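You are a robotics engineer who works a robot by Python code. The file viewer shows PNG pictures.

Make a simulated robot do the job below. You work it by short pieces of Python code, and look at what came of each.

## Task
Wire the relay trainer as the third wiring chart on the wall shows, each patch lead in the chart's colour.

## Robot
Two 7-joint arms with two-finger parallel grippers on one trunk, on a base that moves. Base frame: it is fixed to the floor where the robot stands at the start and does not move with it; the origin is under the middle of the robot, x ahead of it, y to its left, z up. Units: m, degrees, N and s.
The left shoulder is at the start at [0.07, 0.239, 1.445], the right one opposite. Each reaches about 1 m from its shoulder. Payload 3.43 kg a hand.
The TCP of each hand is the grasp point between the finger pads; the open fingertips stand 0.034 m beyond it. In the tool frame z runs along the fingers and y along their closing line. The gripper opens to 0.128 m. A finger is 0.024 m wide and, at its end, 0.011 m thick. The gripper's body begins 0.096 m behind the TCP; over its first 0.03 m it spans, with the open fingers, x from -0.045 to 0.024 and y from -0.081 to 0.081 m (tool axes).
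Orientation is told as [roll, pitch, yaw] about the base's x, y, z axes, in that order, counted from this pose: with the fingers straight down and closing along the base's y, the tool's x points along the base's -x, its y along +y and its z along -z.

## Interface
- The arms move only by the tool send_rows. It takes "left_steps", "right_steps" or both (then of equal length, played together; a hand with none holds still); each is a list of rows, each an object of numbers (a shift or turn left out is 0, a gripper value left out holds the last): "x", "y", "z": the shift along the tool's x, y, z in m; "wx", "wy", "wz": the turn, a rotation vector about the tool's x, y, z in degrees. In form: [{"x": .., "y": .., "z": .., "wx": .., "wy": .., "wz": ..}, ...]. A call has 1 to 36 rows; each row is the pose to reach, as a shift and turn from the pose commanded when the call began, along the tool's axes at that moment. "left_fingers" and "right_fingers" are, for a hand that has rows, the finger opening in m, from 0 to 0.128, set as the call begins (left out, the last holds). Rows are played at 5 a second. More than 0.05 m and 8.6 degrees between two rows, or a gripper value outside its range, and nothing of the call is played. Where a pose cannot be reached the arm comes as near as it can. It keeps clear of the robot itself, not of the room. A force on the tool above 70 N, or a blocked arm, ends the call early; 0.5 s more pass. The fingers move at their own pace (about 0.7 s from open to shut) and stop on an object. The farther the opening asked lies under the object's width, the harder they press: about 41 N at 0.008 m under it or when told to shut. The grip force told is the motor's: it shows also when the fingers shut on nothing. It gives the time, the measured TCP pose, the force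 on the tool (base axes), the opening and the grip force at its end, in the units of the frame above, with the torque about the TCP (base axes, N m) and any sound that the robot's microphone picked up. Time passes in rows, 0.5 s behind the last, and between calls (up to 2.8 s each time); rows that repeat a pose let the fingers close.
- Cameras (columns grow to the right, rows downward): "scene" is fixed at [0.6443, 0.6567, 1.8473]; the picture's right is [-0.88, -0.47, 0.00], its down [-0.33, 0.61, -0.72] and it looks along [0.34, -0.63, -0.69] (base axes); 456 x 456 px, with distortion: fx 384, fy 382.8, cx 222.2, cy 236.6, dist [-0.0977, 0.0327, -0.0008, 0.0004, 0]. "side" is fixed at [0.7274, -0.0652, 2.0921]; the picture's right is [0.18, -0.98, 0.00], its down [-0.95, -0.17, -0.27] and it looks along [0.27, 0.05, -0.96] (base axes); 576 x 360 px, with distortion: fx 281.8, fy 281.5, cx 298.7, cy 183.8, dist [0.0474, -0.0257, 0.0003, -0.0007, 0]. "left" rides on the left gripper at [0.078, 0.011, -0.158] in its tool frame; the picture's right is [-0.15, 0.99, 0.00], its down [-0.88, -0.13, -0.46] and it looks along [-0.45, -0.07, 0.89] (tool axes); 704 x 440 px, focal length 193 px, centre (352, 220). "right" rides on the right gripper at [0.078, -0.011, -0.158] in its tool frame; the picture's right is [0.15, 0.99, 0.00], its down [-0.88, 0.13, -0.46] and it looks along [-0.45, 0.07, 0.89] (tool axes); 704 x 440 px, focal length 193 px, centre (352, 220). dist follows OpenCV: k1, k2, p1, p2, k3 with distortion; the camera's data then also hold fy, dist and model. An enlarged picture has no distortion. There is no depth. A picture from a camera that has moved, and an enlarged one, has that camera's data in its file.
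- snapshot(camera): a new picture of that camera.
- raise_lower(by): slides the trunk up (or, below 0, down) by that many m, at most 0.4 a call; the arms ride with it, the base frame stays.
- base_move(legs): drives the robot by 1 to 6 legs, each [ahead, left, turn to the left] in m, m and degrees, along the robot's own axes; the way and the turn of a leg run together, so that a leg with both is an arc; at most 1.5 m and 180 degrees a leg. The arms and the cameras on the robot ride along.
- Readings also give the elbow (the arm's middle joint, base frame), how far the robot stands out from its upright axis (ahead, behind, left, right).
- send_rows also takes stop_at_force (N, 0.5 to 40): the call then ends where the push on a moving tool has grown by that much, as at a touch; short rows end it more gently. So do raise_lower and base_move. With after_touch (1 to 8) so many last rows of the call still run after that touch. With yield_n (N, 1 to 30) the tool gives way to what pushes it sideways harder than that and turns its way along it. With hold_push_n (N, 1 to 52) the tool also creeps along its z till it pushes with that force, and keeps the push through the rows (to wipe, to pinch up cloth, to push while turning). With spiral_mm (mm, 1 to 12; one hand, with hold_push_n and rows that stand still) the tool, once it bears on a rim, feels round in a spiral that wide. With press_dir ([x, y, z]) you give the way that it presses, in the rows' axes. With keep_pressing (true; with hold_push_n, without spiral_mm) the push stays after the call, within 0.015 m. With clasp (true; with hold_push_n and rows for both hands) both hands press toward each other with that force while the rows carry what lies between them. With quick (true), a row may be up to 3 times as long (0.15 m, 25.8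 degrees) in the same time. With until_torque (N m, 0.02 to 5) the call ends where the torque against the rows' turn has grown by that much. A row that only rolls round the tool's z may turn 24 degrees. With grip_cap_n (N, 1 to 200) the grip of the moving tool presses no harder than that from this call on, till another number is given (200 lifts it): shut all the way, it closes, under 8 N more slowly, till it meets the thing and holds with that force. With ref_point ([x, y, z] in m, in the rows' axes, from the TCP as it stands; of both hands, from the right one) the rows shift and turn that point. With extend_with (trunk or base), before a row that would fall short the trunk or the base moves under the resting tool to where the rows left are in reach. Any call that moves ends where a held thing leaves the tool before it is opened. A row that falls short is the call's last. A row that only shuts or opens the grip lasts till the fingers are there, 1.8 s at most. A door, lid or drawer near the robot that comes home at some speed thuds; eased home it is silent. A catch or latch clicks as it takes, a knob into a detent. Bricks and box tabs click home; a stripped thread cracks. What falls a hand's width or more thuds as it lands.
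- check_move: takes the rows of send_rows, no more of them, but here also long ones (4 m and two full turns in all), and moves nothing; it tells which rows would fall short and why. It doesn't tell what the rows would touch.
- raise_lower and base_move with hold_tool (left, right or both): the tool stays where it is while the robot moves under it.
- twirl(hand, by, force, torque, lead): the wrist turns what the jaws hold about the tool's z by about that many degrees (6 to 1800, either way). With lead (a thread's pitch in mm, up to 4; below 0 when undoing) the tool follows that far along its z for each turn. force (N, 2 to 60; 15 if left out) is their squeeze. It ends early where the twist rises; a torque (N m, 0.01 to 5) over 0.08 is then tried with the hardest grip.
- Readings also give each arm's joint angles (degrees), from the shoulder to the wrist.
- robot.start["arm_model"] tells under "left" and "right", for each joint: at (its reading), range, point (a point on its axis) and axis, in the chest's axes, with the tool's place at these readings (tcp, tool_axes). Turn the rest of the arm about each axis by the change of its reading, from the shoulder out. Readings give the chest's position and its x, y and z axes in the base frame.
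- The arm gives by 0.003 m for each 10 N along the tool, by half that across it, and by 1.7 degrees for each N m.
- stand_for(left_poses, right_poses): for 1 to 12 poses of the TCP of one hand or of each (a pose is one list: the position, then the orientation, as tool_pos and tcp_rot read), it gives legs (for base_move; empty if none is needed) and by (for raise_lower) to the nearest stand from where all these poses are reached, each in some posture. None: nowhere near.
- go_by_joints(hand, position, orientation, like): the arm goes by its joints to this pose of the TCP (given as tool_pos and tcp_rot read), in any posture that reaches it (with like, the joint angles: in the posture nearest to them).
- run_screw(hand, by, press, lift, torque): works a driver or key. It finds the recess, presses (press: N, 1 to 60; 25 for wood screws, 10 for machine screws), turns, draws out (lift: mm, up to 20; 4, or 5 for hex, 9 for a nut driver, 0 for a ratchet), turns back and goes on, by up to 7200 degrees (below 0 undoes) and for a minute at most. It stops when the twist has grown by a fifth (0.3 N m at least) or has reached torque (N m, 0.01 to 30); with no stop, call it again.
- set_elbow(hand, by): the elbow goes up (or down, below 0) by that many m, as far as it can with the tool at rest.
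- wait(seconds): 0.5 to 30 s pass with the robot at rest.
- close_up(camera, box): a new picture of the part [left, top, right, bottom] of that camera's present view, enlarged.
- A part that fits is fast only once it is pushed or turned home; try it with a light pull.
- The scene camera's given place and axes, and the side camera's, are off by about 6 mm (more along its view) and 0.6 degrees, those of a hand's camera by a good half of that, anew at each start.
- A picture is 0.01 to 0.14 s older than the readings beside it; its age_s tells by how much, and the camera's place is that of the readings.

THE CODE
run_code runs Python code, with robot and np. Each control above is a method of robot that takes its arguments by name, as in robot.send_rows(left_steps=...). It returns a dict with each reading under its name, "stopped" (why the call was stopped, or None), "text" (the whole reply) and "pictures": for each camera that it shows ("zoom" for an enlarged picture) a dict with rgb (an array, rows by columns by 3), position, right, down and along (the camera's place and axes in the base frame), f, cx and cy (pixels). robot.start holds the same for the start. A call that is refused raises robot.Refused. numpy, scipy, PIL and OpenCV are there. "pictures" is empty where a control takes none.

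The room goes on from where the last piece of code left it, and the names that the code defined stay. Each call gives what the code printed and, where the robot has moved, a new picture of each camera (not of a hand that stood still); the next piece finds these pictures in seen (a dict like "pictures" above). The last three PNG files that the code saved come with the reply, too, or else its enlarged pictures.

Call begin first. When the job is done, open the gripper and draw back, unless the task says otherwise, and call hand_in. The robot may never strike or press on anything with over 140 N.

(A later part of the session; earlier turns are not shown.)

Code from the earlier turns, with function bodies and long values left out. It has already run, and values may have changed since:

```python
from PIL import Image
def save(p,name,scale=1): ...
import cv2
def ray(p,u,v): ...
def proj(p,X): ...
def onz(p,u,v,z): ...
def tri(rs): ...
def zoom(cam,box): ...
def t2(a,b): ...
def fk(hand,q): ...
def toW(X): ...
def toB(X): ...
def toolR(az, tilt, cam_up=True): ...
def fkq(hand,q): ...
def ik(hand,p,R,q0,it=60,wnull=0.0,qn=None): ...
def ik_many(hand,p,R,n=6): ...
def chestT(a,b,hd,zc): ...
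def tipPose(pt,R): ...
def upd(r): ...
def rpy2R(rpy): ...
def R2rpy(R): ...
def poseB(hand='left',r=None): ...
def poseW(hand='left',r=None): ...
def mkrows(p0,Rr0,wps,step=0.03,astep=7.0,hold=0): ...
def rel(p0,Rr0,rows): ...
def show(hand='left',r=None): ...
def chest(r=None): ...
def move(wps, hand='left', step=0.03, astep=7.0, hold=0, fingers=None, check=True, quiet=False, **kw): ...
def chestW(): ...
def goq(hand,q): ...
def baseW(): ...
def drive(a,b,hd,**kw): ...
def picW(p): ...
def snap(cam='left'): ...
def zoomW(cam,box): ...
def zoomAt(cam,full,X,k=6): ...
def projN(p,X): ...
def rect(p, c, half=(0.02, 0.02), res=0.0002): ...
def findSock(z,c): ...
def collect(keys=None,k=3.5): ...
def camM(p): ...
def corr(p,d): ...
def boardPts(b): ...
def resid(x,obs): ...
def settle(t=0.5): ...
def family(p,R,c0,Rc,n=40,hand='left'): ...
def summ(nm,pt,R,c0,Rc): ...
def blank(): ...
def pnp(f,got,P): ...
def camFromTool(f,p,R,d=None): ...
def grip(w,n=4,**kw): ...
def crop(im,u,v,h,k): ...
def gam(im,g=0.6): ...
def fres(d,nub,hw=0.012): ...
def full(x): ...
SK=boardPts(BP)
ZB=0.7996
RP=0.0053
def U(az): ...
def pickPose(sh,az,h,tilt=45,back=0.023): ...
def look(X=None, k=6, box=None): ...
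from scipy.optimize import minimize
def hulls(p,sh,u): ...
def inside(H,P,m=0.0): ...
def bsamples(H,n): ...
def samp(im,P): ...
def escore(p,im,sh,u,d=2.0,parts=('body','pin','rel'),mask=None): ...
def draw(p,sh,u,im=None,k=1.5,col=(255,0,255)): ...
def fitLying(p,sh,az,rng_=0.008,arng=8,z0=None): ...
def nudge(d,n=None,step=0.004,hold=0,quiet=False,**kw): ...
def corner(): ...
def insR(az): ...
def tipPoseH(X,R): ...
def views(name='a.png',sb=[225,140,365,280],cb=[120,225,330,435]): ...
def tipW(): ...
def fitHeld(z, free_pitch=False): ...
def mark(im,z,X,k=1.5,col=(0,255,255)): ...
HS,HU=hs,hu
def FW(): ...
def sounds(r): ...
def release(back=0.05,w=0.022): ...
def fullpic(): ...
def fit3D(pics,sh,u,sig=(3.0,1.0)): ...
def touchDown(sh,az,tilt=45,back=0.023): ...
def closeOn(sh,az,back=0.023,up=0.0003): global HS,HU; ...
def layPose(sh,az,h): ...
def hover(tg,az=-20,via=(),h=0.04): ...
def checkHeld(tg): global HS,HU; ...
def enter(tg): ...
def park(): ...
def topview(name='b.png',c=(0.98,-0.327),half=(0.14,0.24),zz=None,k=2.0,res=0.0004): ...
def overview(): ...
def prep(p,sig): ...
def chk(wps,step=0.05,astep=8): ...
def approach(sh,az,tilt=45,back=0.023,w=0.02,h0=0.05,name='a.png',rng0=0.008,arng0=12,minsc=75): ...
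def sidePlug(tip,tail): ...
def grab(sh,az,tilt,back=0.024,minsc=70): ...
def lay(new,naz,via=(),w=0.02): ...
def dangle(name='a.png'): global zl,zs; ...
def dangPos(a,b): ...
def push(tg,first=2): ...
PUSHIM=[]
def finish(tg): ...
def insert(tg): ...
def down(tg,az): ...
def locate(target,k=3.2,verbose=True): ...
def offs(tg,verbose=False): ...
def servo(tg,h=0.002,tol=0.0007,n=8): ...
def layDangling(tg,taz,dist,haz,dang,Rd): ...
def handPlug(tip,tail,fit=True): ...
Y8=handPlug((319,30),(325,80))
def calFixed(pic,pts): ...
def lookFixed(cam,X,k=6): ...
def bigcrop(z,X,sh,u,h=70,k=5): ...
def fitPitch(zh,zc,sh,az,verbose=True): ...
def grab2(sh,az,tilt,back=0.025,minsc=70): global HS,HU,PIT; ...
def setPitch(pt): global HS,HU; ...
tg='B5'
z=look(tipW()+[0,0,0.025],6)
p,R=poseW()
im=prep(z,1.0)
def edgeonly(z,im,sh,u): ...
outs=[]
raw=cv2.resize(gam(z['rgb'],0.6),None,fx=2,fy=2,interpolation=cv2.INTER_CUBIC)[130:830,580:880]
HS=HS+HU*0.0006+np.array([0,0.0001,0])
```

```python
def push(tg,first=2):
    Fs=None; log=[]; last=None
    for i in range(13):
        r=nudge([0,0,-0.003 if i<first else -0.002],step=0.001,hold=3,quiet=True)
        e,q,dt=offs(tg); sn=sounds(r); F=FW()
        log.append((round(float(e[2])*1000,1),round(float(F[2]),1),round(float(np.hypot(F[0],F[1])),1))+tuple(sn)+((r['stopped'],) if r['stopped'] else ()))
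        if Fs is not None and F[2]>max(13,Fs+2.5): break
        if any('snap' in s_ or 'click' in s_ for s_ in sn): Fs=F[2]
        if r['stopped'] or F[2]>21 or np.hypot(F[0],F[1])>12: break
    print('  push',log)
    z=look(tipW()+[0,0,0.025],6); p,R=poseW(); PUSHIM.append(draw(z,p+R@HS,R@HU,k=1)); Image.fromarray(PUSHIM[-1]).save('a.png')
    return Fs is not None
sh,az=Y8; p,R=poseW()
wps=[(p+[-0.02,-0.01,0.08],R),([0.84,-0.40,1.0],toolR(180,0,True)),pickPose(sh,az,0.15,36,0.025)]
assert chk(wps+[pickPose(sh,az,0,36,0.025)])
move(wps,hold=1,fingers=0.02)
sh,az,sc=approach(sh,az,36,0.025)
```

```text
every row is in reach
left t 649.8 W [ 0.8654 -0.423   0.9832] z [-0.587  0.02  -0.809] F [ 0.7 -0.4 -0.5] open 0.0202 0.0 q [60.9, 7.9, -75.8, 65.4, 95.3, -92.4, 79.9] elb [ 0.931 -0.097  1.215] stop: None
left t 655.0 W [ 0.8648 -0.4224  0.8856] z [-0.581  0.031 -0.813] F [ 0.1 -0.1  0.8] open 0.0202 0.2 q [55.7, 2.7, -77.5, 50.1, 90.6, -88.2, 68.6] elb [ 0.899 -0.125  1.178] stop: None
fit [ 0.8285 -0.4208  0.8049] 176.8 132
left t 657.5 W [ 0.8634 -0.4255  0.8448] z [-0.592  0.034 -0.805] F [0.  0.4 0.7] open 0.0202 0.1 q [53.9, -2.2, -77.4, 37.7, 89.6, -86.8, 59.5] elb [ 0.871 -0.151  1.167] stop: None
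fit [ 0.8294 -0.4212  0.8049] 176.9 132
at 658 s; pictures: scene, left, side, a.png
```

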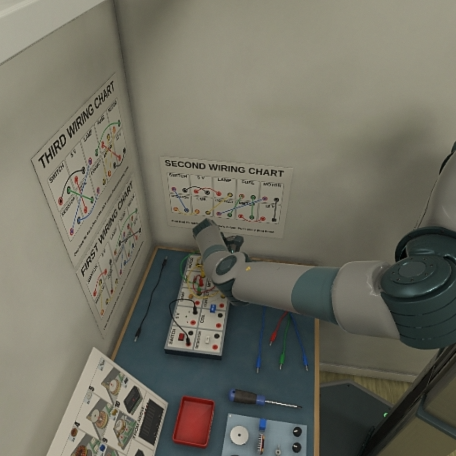

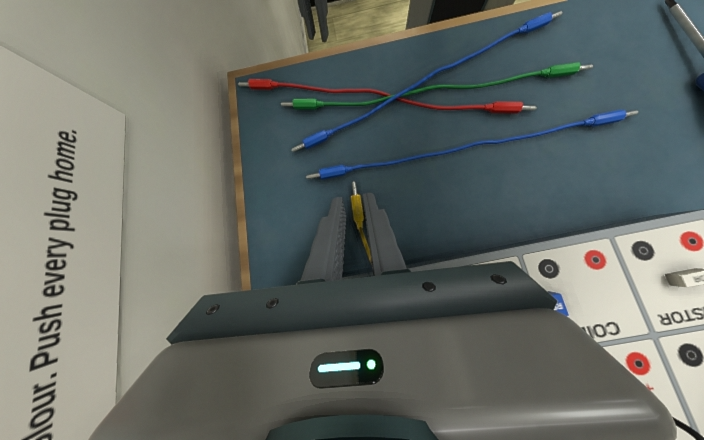

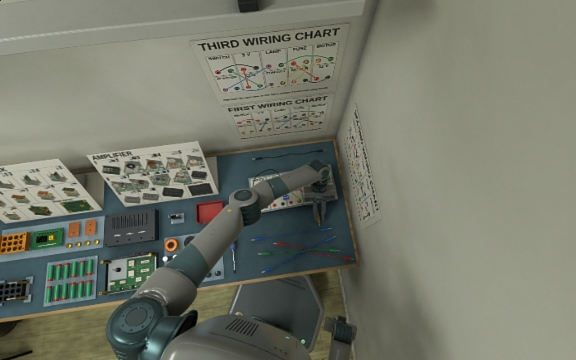

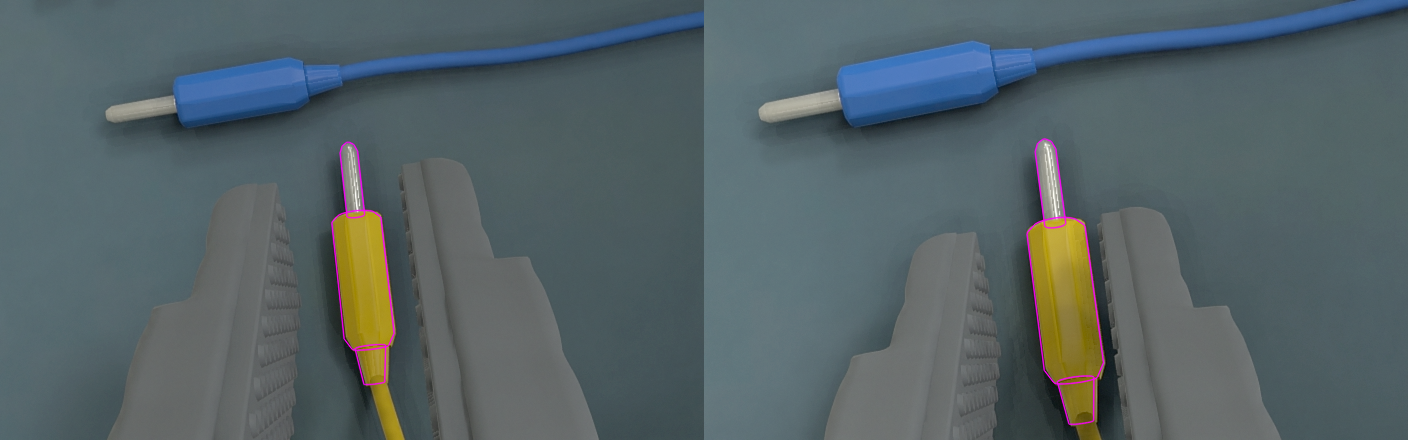

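```python
sh,az=grab2(sh,az,36,0.024)
nudge([0,0,0.05],step=0.01)
r=upd(robot.set_elbow(hand='left',by=0.08)); show(); settle()
setPitch(10); p,R=poseW(); X=p+R@HS
zc=lookFixed('scene',X); Image.fromarray(bigcrop(zc,X,X,R@HU)).save('a.png')
```

```text
touch True corner h mm 0.7 behind 25.4 side 0.7 az 177.4 sc 132
pitch [(0, 131.4, 13.8), (2, 130.4, 14.0), (4, 128.3, 13.8), (6, 126.8, 13.5), (8, 126.2, 13.6), (10, 125.3, 13.6), (12, 124.1, 13.6), (15, 122.0, 13.8), (18, 120.9, 14.0)]
closed 0.0095 41.0 pitch 0 HS [0.0102 0.     0.0443] HU [0.8069 0.     0.5907]
left t 664.9 W [ 0.8635 -0.4225  0.8864] z [-0.59   0.029 -0.807] F [ 0.3 -0.2 -0.3] open 0.0095 41.7 q [54.7, 2.6, -75.6, 50.4, 89.3, -89.2, 67.5] elb [ 0.891 -0.121  1.172] stop: None
left t 666.4 W [ 0.8629 -0.4228  0.8862] z [-0.591  0.029 -0.806] F [ 0.1  0.3 -0.8] open 0.0095 40.8 q [69.4, 1.5, -113.1, 50.6, 125.4, -71.4, 62.1] elb [ 0.926 -0.147  1.25 ] stop: None
at 667 s; pictures: scene, left, side, c.png, a.png
```

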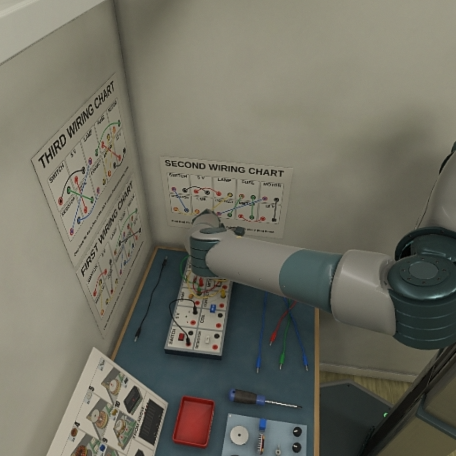

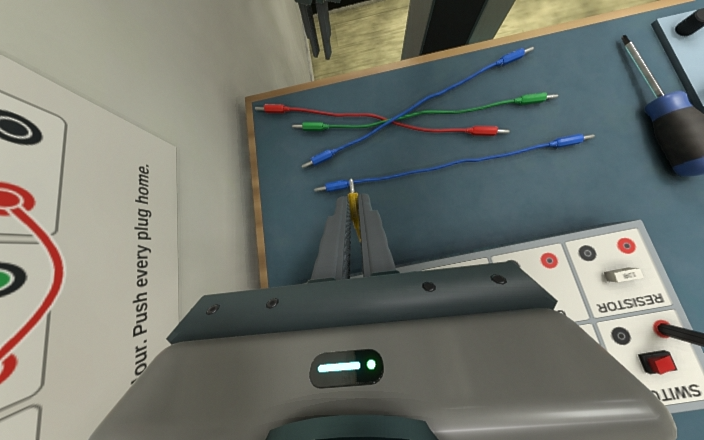

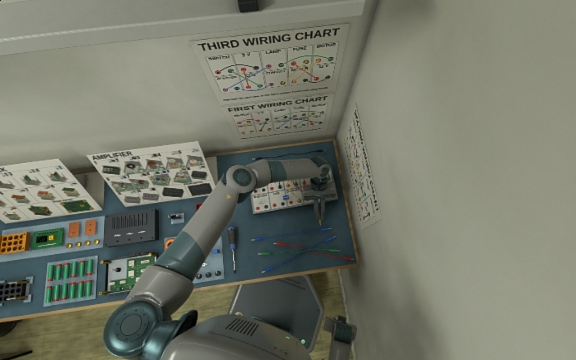

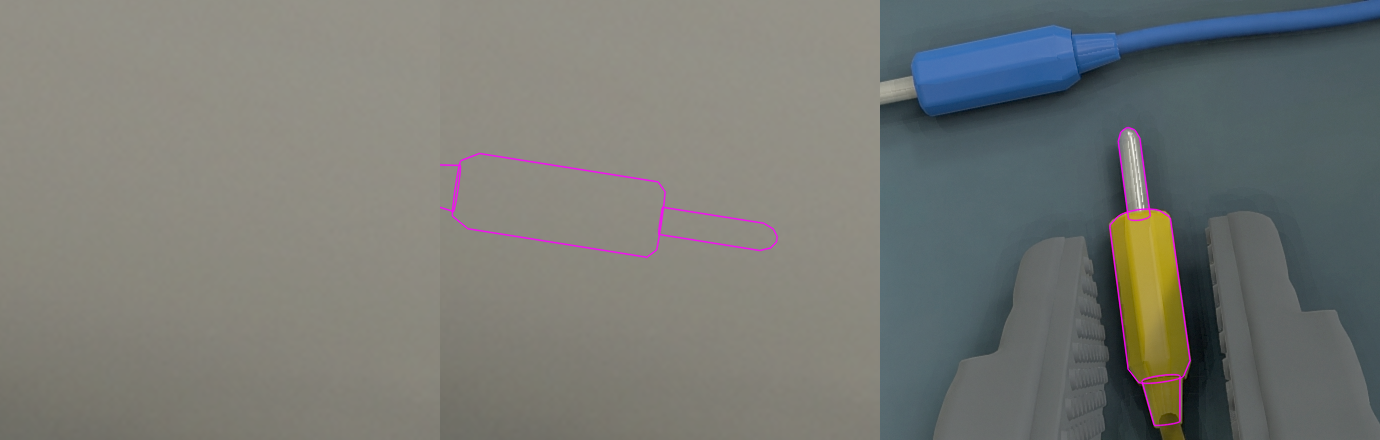

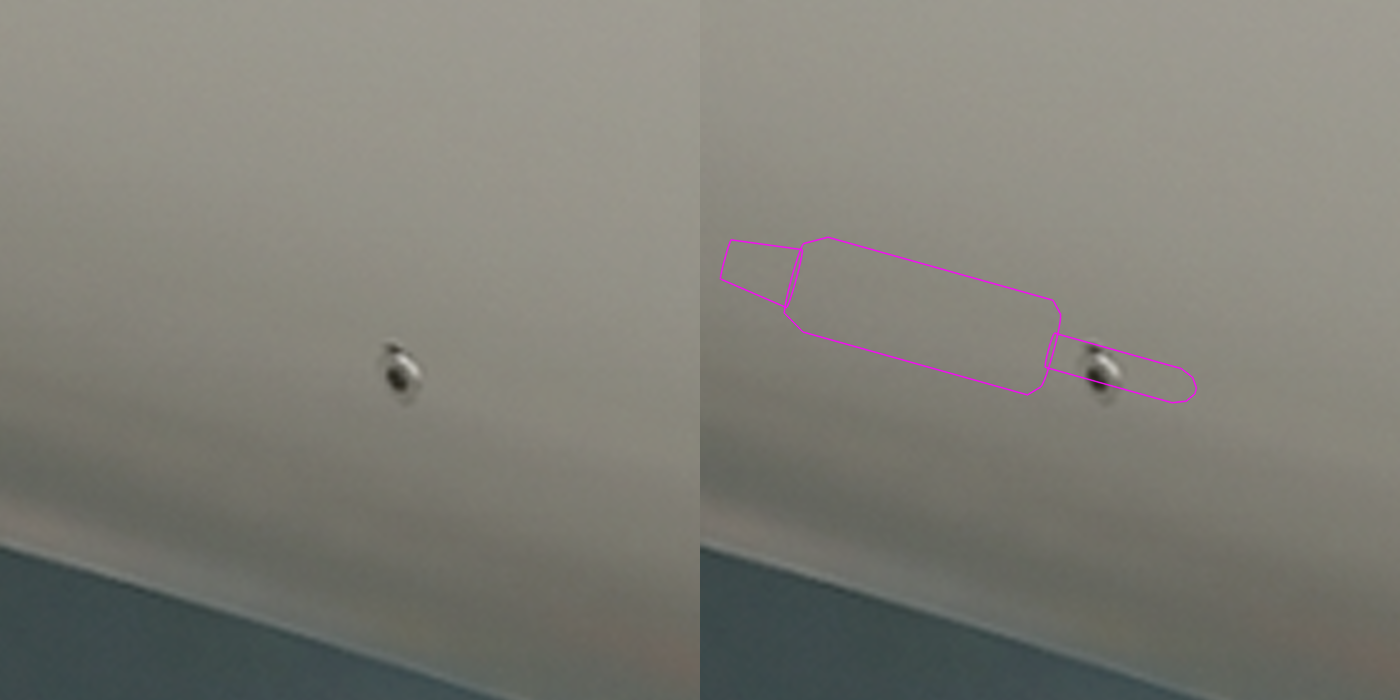

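```python
def scenePitch(name='a.png',rng=(-4,-2,0,2,4,6,8,10,12,14,16)):
    p,R=poseW(); X=p+R@HS; zc=lookFixed('scene',X); imc=prep(zc,0.8); out=[]
    for pt in rng:
        setPitch(pt); s_=p+R@HS; uu=R@HU
        fn=lambda y:-escore(zc,imc,s_+(zc['right']*y[0]+zc['down']*y[1])/1000,uu,d=1.3,parts=('body','pin'))
        y0=min([(fn([i,j]),i,j) for i in np.arange(-3,3.1,0.5) for j in np.arange(-3,3.1,0.5)])[1:]
        s2=minimize(fn,y0,method='Nelder-Mead',options=dict(initial_simplex=np.vstack([y0,y0+np.eye(2)*0.3]),xatol=0.03,fatol=0.03)); out.append((-s2.fun,pt,s2.x))
    print([(o[1],round(float(o[0]),1)) for o in out]); o=max(out,key=lambda o:o[0]); setPitch(o[1]); print('pitch',o[1],o[2])
    Image.fromarray(bigcrop(zc,X,p+R@HS+(zc['right']*o[2][0]+zc['down']*o[2][1])/1000,R@HU)).save(name); return o[1]
p,R=poseW()
move([tipPoseH([0.825,-0.335,0.85],R),tipPoseH([0.825,-0.33,0.825],R)],step=0.006,stop_at_force=4); settle()
pt=scenePitch()
```

```text
left t 671.8 W [ 0.8754 -0.3305  0.8563] z [-0.591  0.029 -0.806] F [-0.7 -0.3  0.5] open 0.0095 41.2 q [68.3, 12.9, -114.5, 63.3, 121.7, -66.3, 61.9] elb [ 0.958 -0.069  1.244] stop: None
[(-4, 17.6), (-2, 17.5), (0, 17.1), (2, 17.1), (4, 17.0), (6, 19.1), (8, 18.6), (10, 31.6), (12, 18.0), (14, 57.1), (16, 17.6)]
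pitch 14 [ 2.6416 21.6578]
at 672 s; pictures: scene, left, side, a.png
```

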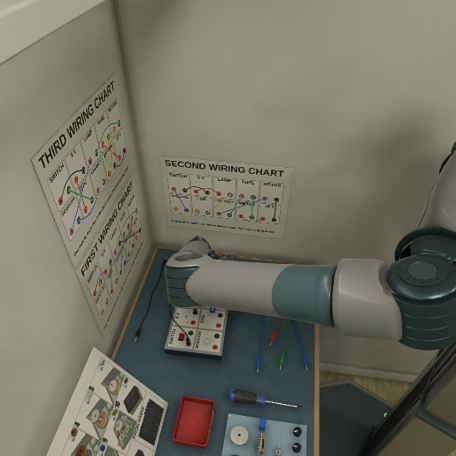

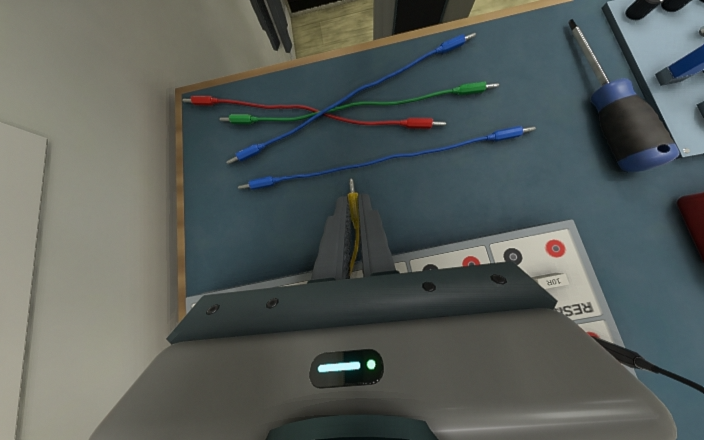

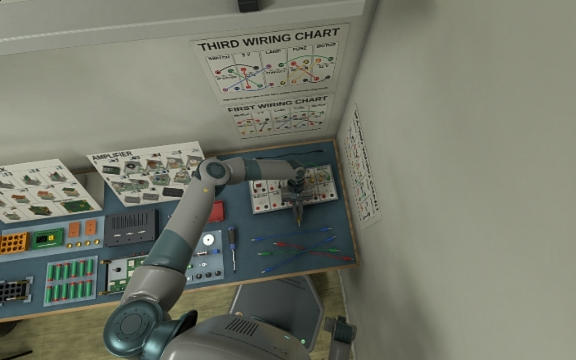

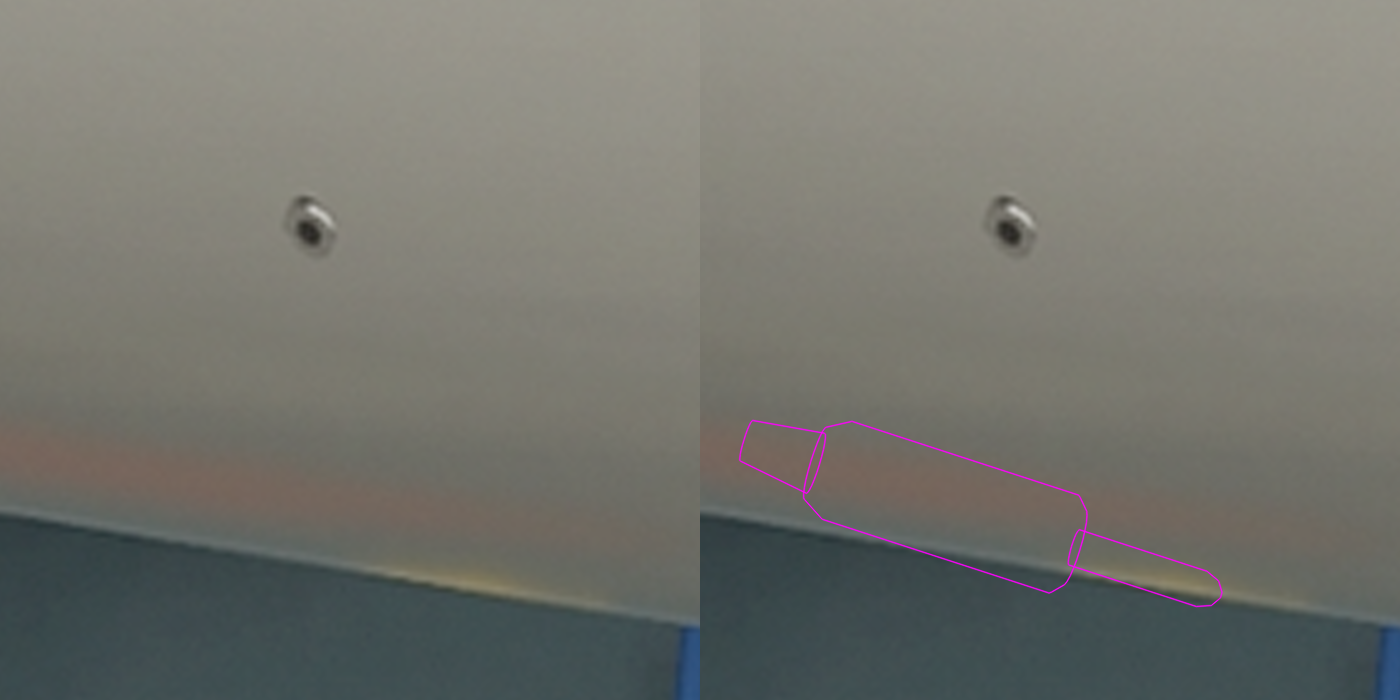

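```python
setPitch(7)
r=upd(robot.set_elbow(hand='left',by=0.08)); show(); settle()
pt=scenePitch()
```

```text
left t 673.8 W [ 0.875  -0.3305  0.8563] z [-0.587  0.031 -0.809] F [-0.9  0.3 -0.1] open 0.0095 41.5 q [80.8, 2.9, -146.6, 64.3, 158.0, -52.9, 45.1] elb [ 0.955 -0.136  1.32 ] stop: None
[(-4, 75.4), (-2, 76.5), (0, 77.2), (2, 78.6), (4, 78.7), (6, 77.3), (8, 74.3), (10, 71.3), (12, 68.6), (14, 66.5), (16, 63.0)]
pitch 4 [-0.27   -2.5833]
at 674 s; pictures: scene, side, a.png
```

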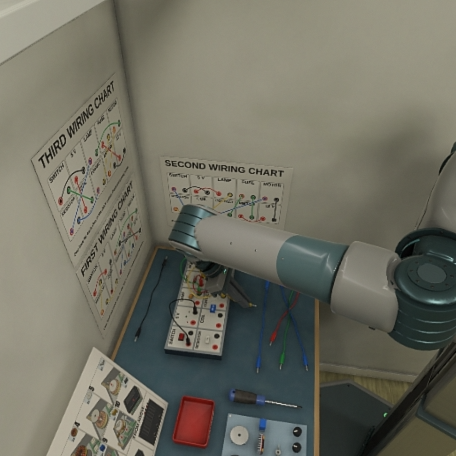

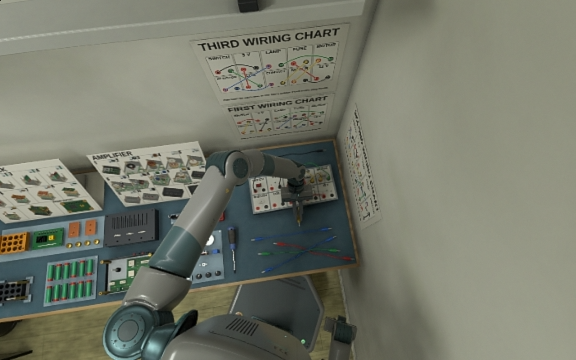

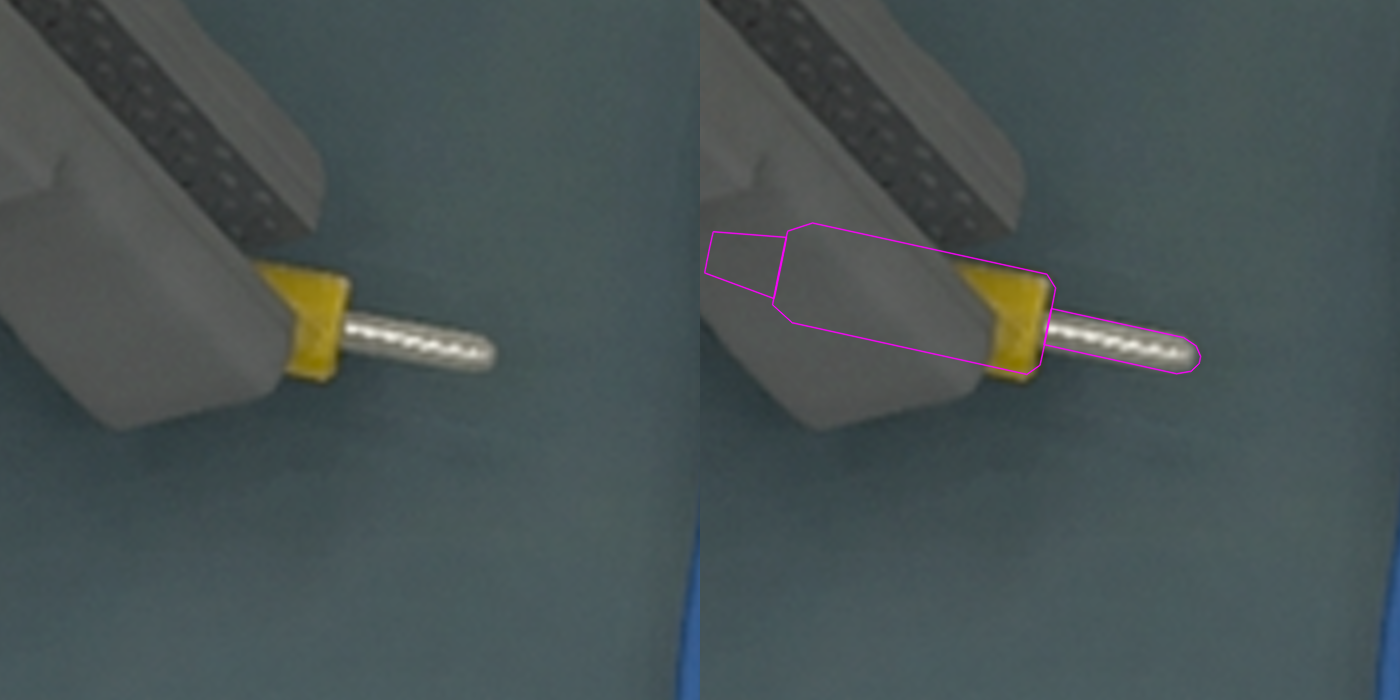

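```python
setPitch(3)
r=upd(robot.set_elbow(hand='left',by=-0.08)); show()
p,R=poseW()
tg='B6'
hover(tg,-3,via=[tipPoseH([0.83,-0.39,0.87],R),tipPoseH([0.865,-0.40,0.89],toolR(178,0,True))],h=0.04)
views('b.png')
```

```text
left t 675.9 W [ 0.8757 -0.3303  0.8566] z [-0.584  0.032 -0.811] F [ 0.  -0.9 -0.1] open 0.0095 40.6 q [67.2, 13.5, -111.8, 63.8, 118.6, -67.4, 63.4] elb [ 0.955 -0.061  1.238] stop: None
left t 680.4 W [ 0.9107 -0.3857  0.9272] z [ 0.773 -0.037 -0.633] F [ 0.1  0.5 -0.4] open 0.0095 41.1 q [73.3, -2.9, -128.0, 96.1, 33.5, -97.4, 145.1] elb [ 0.916 -0.174  1.274] stop: None
left t 682.2 W [ 0.9103 -0.3825  0.8965] z [ 0.77  -0.042 -0.636] F [ 0.7 -0.1 -0.5] open 0.0095 40.9 q [68.4, -1.7, -126.8, 92.4, 28.5, -96.7, 142.4] elb [ 0.91  -0.164  1.239] stop: None
held fit [0.74 0.09 0.14] 39.2 opening 0.0095
rings ['T4', 'B4', 'B6', 'B7', 'B9'] rms px 0.06 tip err mm [ 0.5  -0.   -0.27]
tip - socket [-0.25  0.54  7.81]
at 683 s; pictures: scene, left, side, a.png, b.png
```

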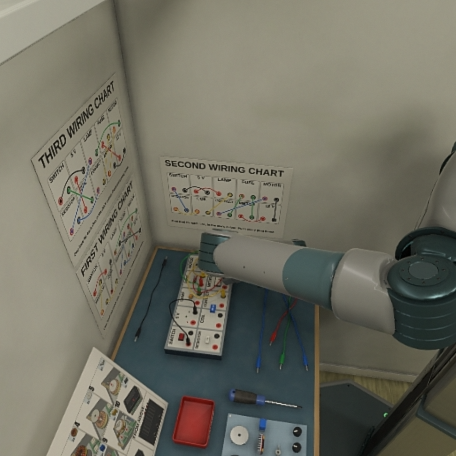

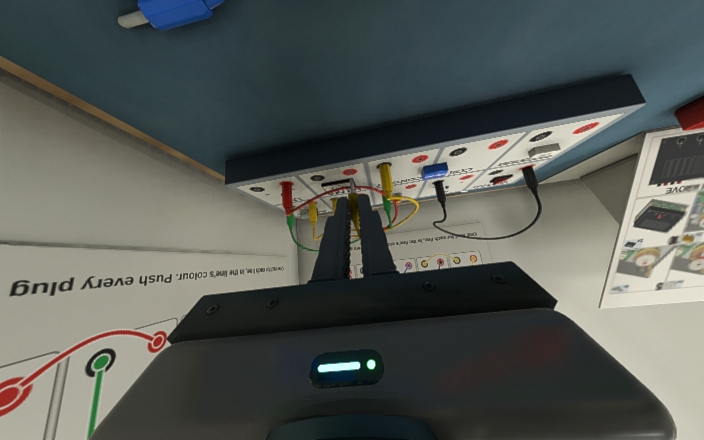

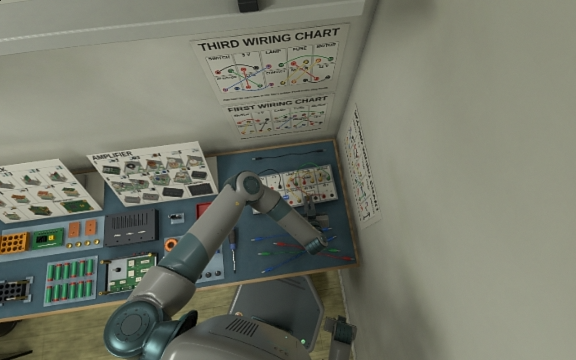

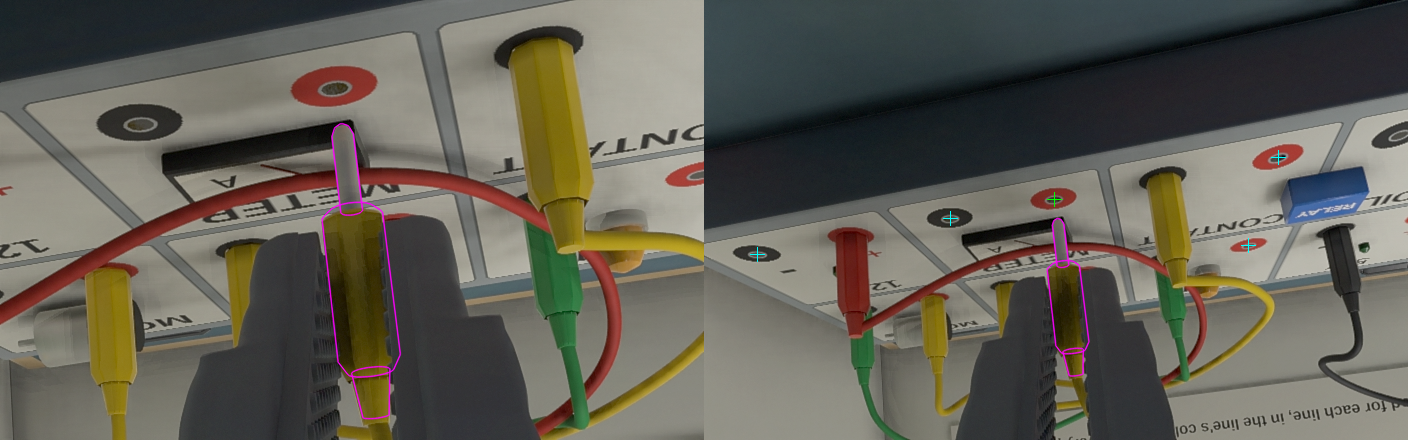

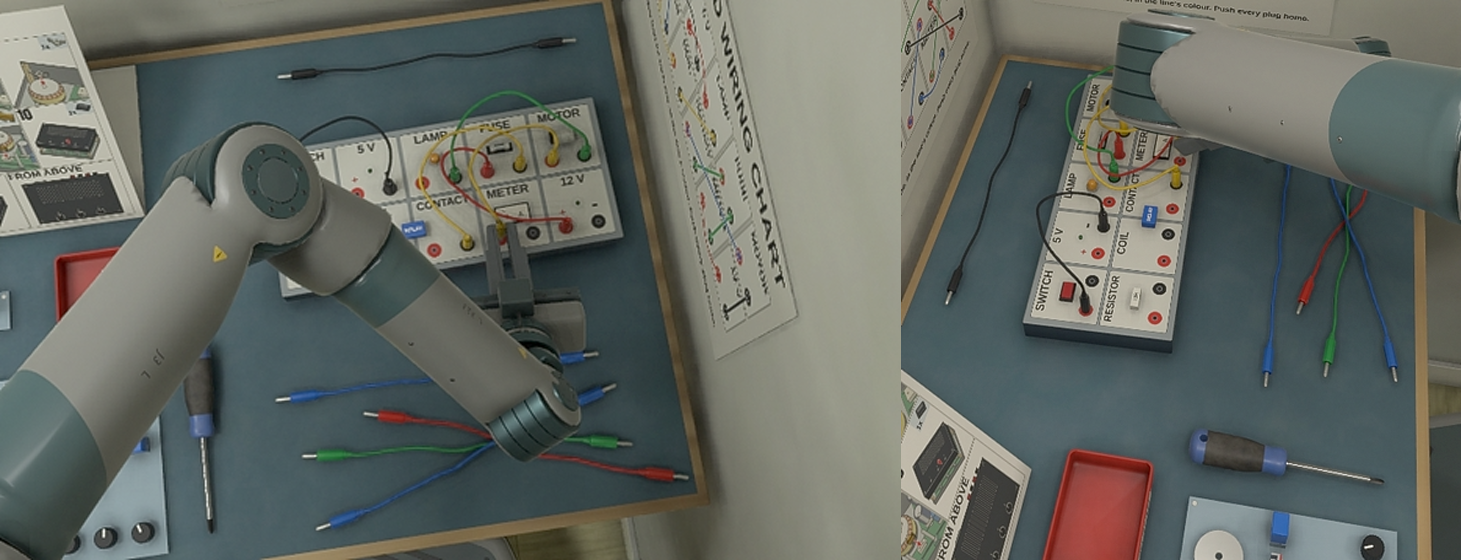

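```python
ok=insert(tg)
```

```text
servo [(-0.2, 0.5, 7.8), (0.4, 0.5, 3.3)]
entered [ 1.16 -0.06 -5.26] [ 1.6 -0.6  1.5] 
  push [(-8.6, 4.0, 2.1), (-11.3, 4.5, 1.2), (-11.8, 7.2, 0.6), (-12.8, 9.5, 1.2), (-13.6, 11.8, 1.7), (-16.3, 10.2, 0.9), (-17.9, 11.3, 1.1, 'heard: snap'), (-18.0, 14.2, 2.1)]
snapped True
left t 698.9 W [ 0.8719 -0.381   0.9034] z [ 0.775 -0.044 -0.631] F [ 0.1 -0.  -0.2] open 0.0215 0.0 q [65.0, -2.4, -123.6, 95.3, 26.1, -103.4, 141.8] elb [ 0.9   -0.167  1.218] stop: None
at 699 s; pictures: scene, left, side, a.png
```

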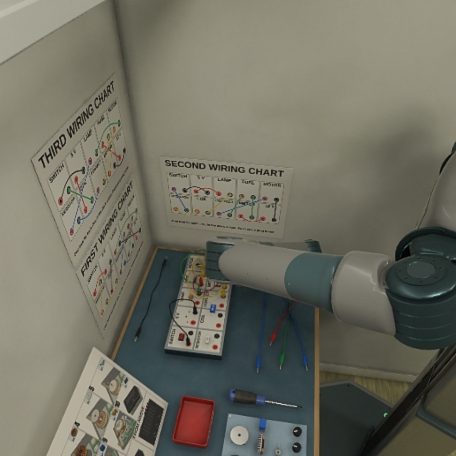

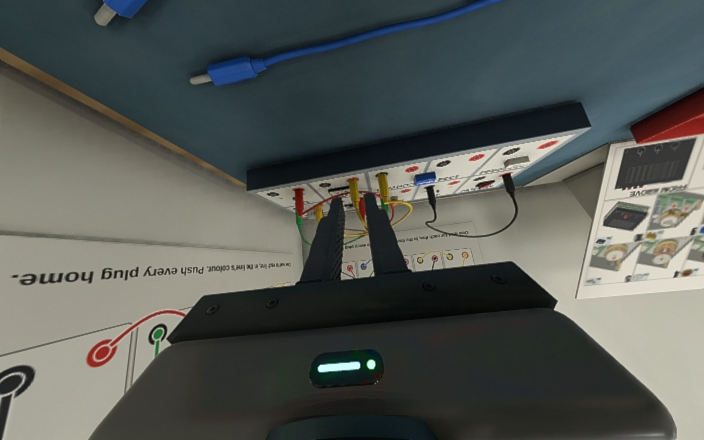

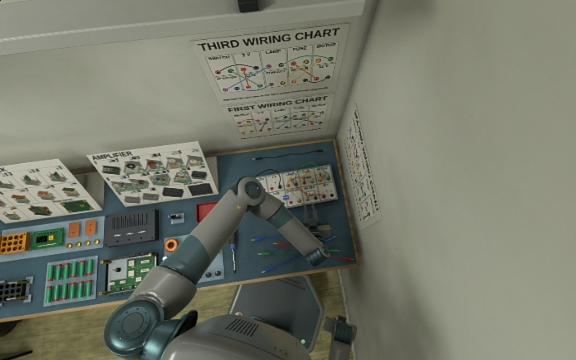

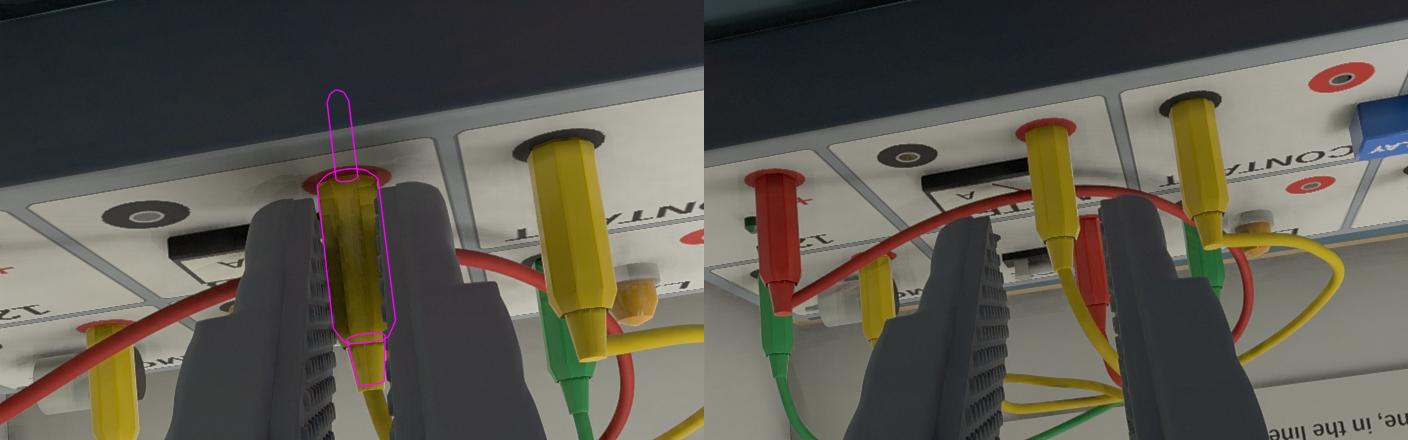

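```python
p,R=poseW()
move([(p+[0,0.0,0.11],R),([0.98,-0.32,1.05],toolR(0,8,False))],hold=1,fingers=0.128); settle()
z=topview('b.png',c=(0.98,-0.32),half=(0.13,0.23),k=1.9,res=0.00036)
move([([0.80,-0.33,1.0],toolR(0,0,False))],hold=1); settle()
z=topview('a.png',c=(0.735,-0.32),half=(0.12,0.25),k=1.5,res=0.0004,zz=ZB+RP)
```

```text
left t 701.8 W [ 0.9808 -0.3198  1.049 ] z [ 0.136  0.002 -0.991] F [-0.3 -0.8  0. ] open 0.1279 0.0 q [79.3, 25.8, -95.6, 102.0, 70.7, -84.2, 106.3] elb [1.004 0.008 1.338] stop: None
left t 704.1 W [ 0.8025 -0.3304  1.0019] z [ 0.003  0.    -1.   ] F [-1.6 -0.1  0. ] open 0.1279 0.0 q [71.0, 17.4, -97.6, 114.6, 67.7, -86.1, 127.3] elb [ 0.978 -0.043  1.276] stop: None
at 705 s; pictures: scene, left, side, b.png, a.png
```

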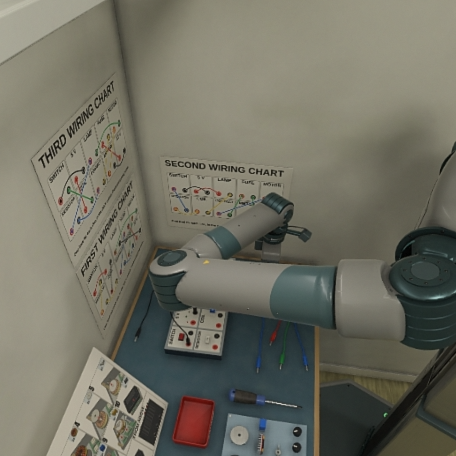

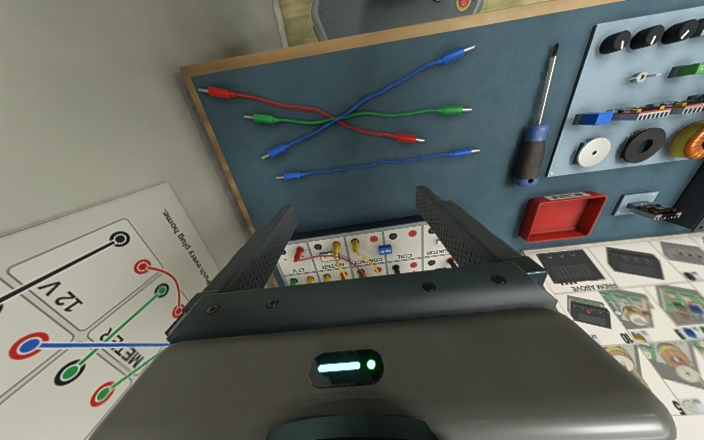

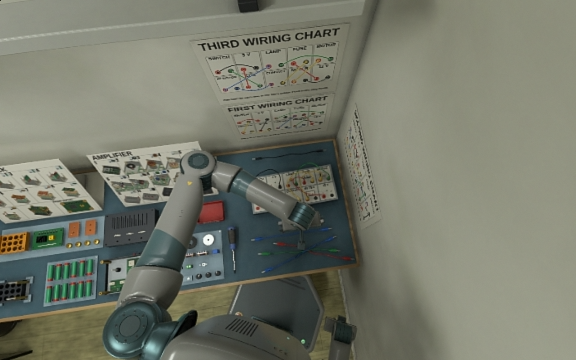

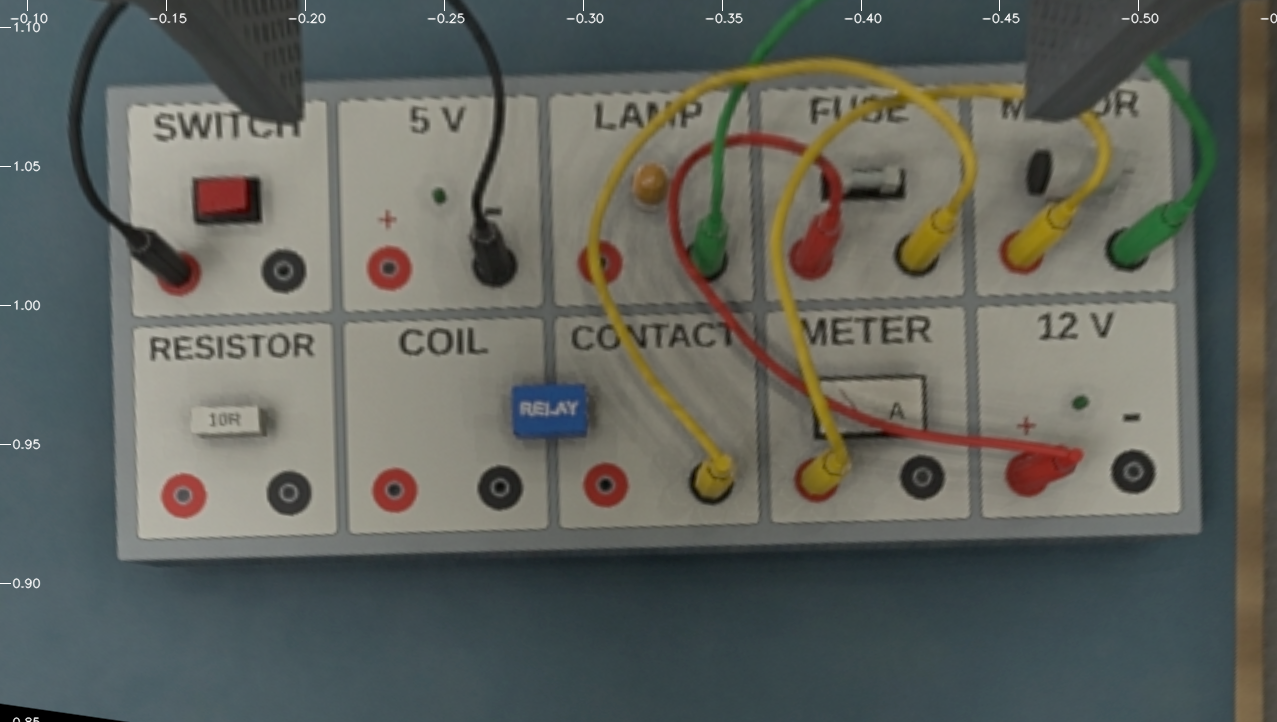

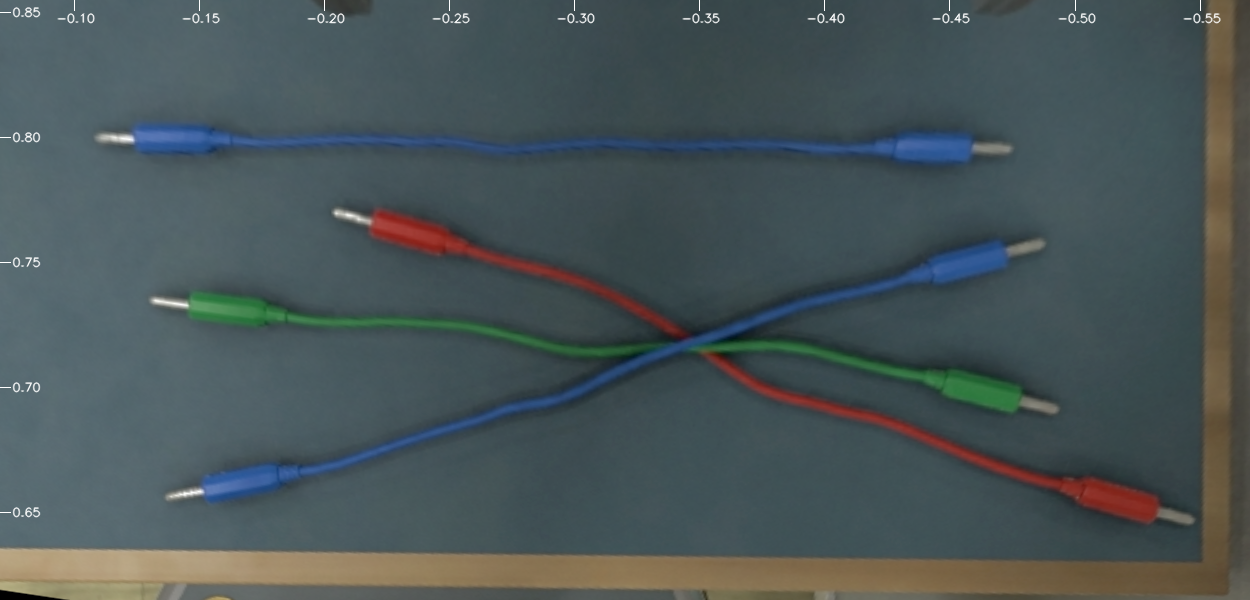

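```python
sh,az=handPlug((476,46),(437,61)); GL=handPlug((472,109),(433,111)); RL=handPlug((425,140),(391,137)); B1L=handPlug((481,150),(446,154)); B1R=handPlug((275,178),(304,173)); GR=handPlug((244,117),(279,120)); RR=handPlug((199,90),(235,96))
wps=[pickPose(sh,az,0.14,45)]
assert chk(wps+[pickPose(sh,az,0,45)])
move(wps,hold=1,fingers=0.02)
sh,az,sc=approach(sh,az,45)
```

```text
plug [ 0.6593 -0.1529  0.8049] 101.3 125
plug [ 0.733  -0.1471  0.8049] 83.2 123
plug [ 0.7662 -0.2196  0.8049] 74.9 130
plug [ 0.7996 -0.1252  0.8049] 89.1 126
plug [ 0.7957 -0.4577  0.8049] -90.9 131
plug [ 0.6952 -0.4768  0.8049] -104.3 124
plug [ 0.6512 -0.5308  0.8049] -106.0 129
every row is in reach
left t 707.9 W [ 0.6655 -0.1912  0.9737] z [-0.138  0.694 -0.707] F [ 0.4  0.3 -0.6] open 0.0197 0.1 q [67.3, 3.9, -113.0, 108.7, 99.0, -98.5, 60.3] elb [ 0.928 -0.128  1.236] stop: None
left t 712.3 W [ 0.6662 -0.192   0.8818] z [-0.138  0.694 -0.707] F [-0.3  0.1  1. ] open 0.0197 0.0 q [60.8, 2.3, -118.5, 96.9, 91.8, -94.7, 52.4] elb [ 0.902 -0.127  1.191] stop: None
fit [ 0.6595 -0.1526  0.8049] 101.5 126
left t 714.9 W [ 0.6671 -0.1888  0.8438] z [-0.146  0.694 -0.705] F [-0.4 -1.  -0.8] open 0.0197 0.1 q [57.8, 2.1, -120.0, 91.6, 89.3, -93.1, 49.1] elb [ 0.89  -0.121  1.172] stop: None
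fit [ 0.6588 -0.1531  0.8049] 101.0 125
at 715 s; pictures: scene, left, side, a.png
```

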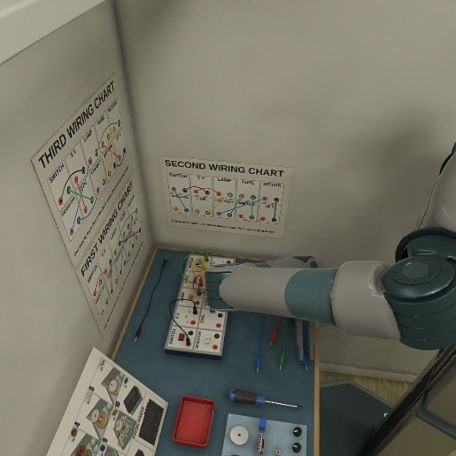

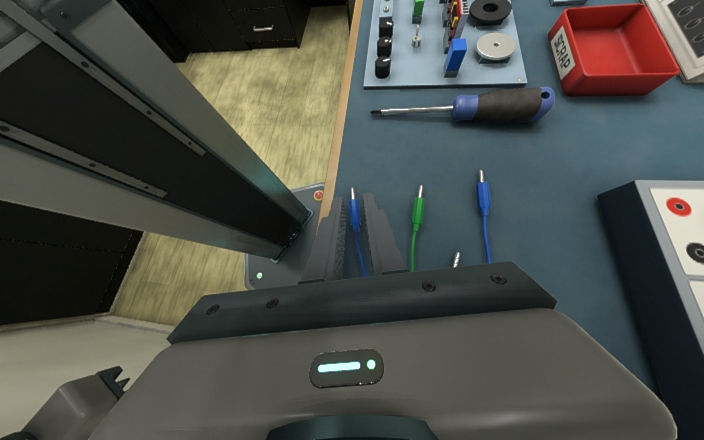

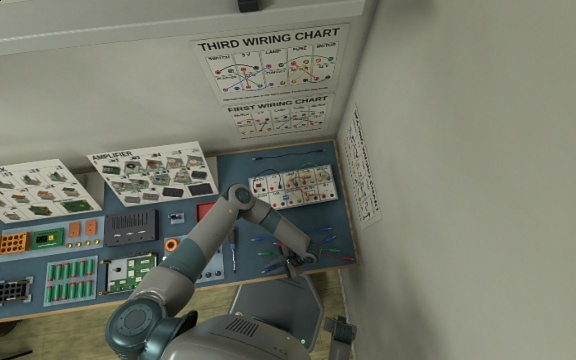

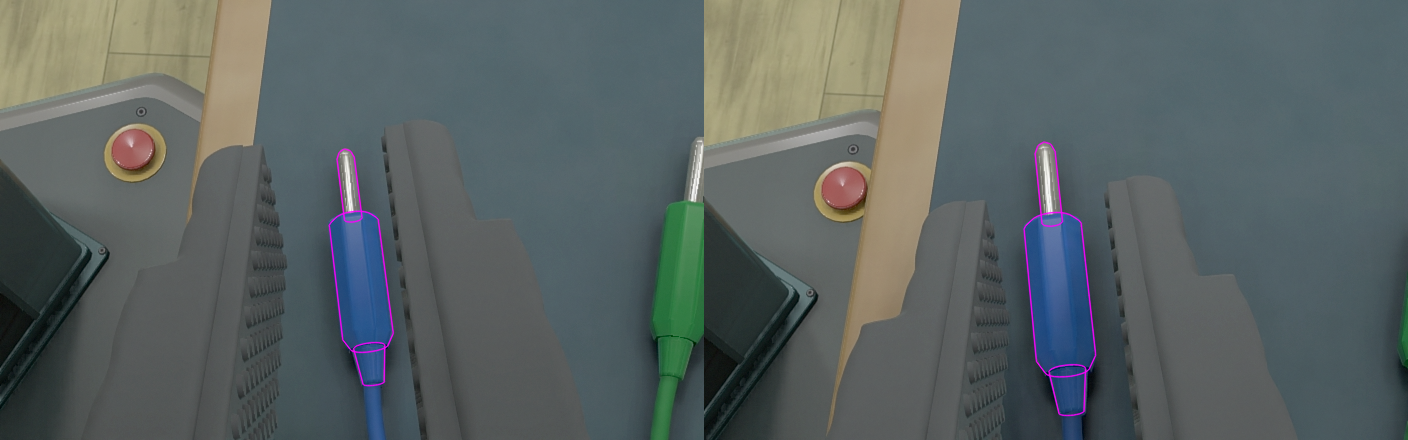

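```python
sh,az=grab(sh,az,45)
nudge([0.003,-0.008,0.04],step=0.01)
Rd=toolR(-150,5,True)
wps=[tipPoseH([0.69,-0.23,0.95],toolR(112,28,True)),tipPoseH([0.73,-0.33,1.03],toolR(130,15,True)),tipPoseH([0.75,-0.39,1.09],toolR(165,8,True)),tipPoseH([0.74,-0.34,1.10],Rd)]
if chk(wps):
    move(wps,step=0.018,astep=6,hold=1); settle(2); dangle()
```

```text
touch True corner h mm 1.1 behind 25.0 side 0.4 az 100.9 sc 125
closed 0.0099 40.7 HS [0.0072 0.     0.0473] HU [0.7108 0.     0.7034]
left t 722.7 W [ 0.6702 -0.1995  0.872 ] z [-0.135  0.694 -0.707] F [-0.   0.2 -0.3] open 0.0099 41.1 q [59.8, 1.8, -118.0, 94.3, 90.8, -95.3, 50.3] elb [ 0.895 -0.128  1.184] stop: None
every row is in reach
left t 729.4 W [ 0.7605 -0.3267  1.1574] z [-0.07  -0.046 -0.996] F [0.3 0.9 0.1] open 0.0099 40.5 q [87.3, 16.7, -90.7, 125.5, 87.8, -85.7, 166.5] elb [ 0.997 -0.059  1.395] stop: None
at 732 s; pictures: scene, left, side, a.png
```

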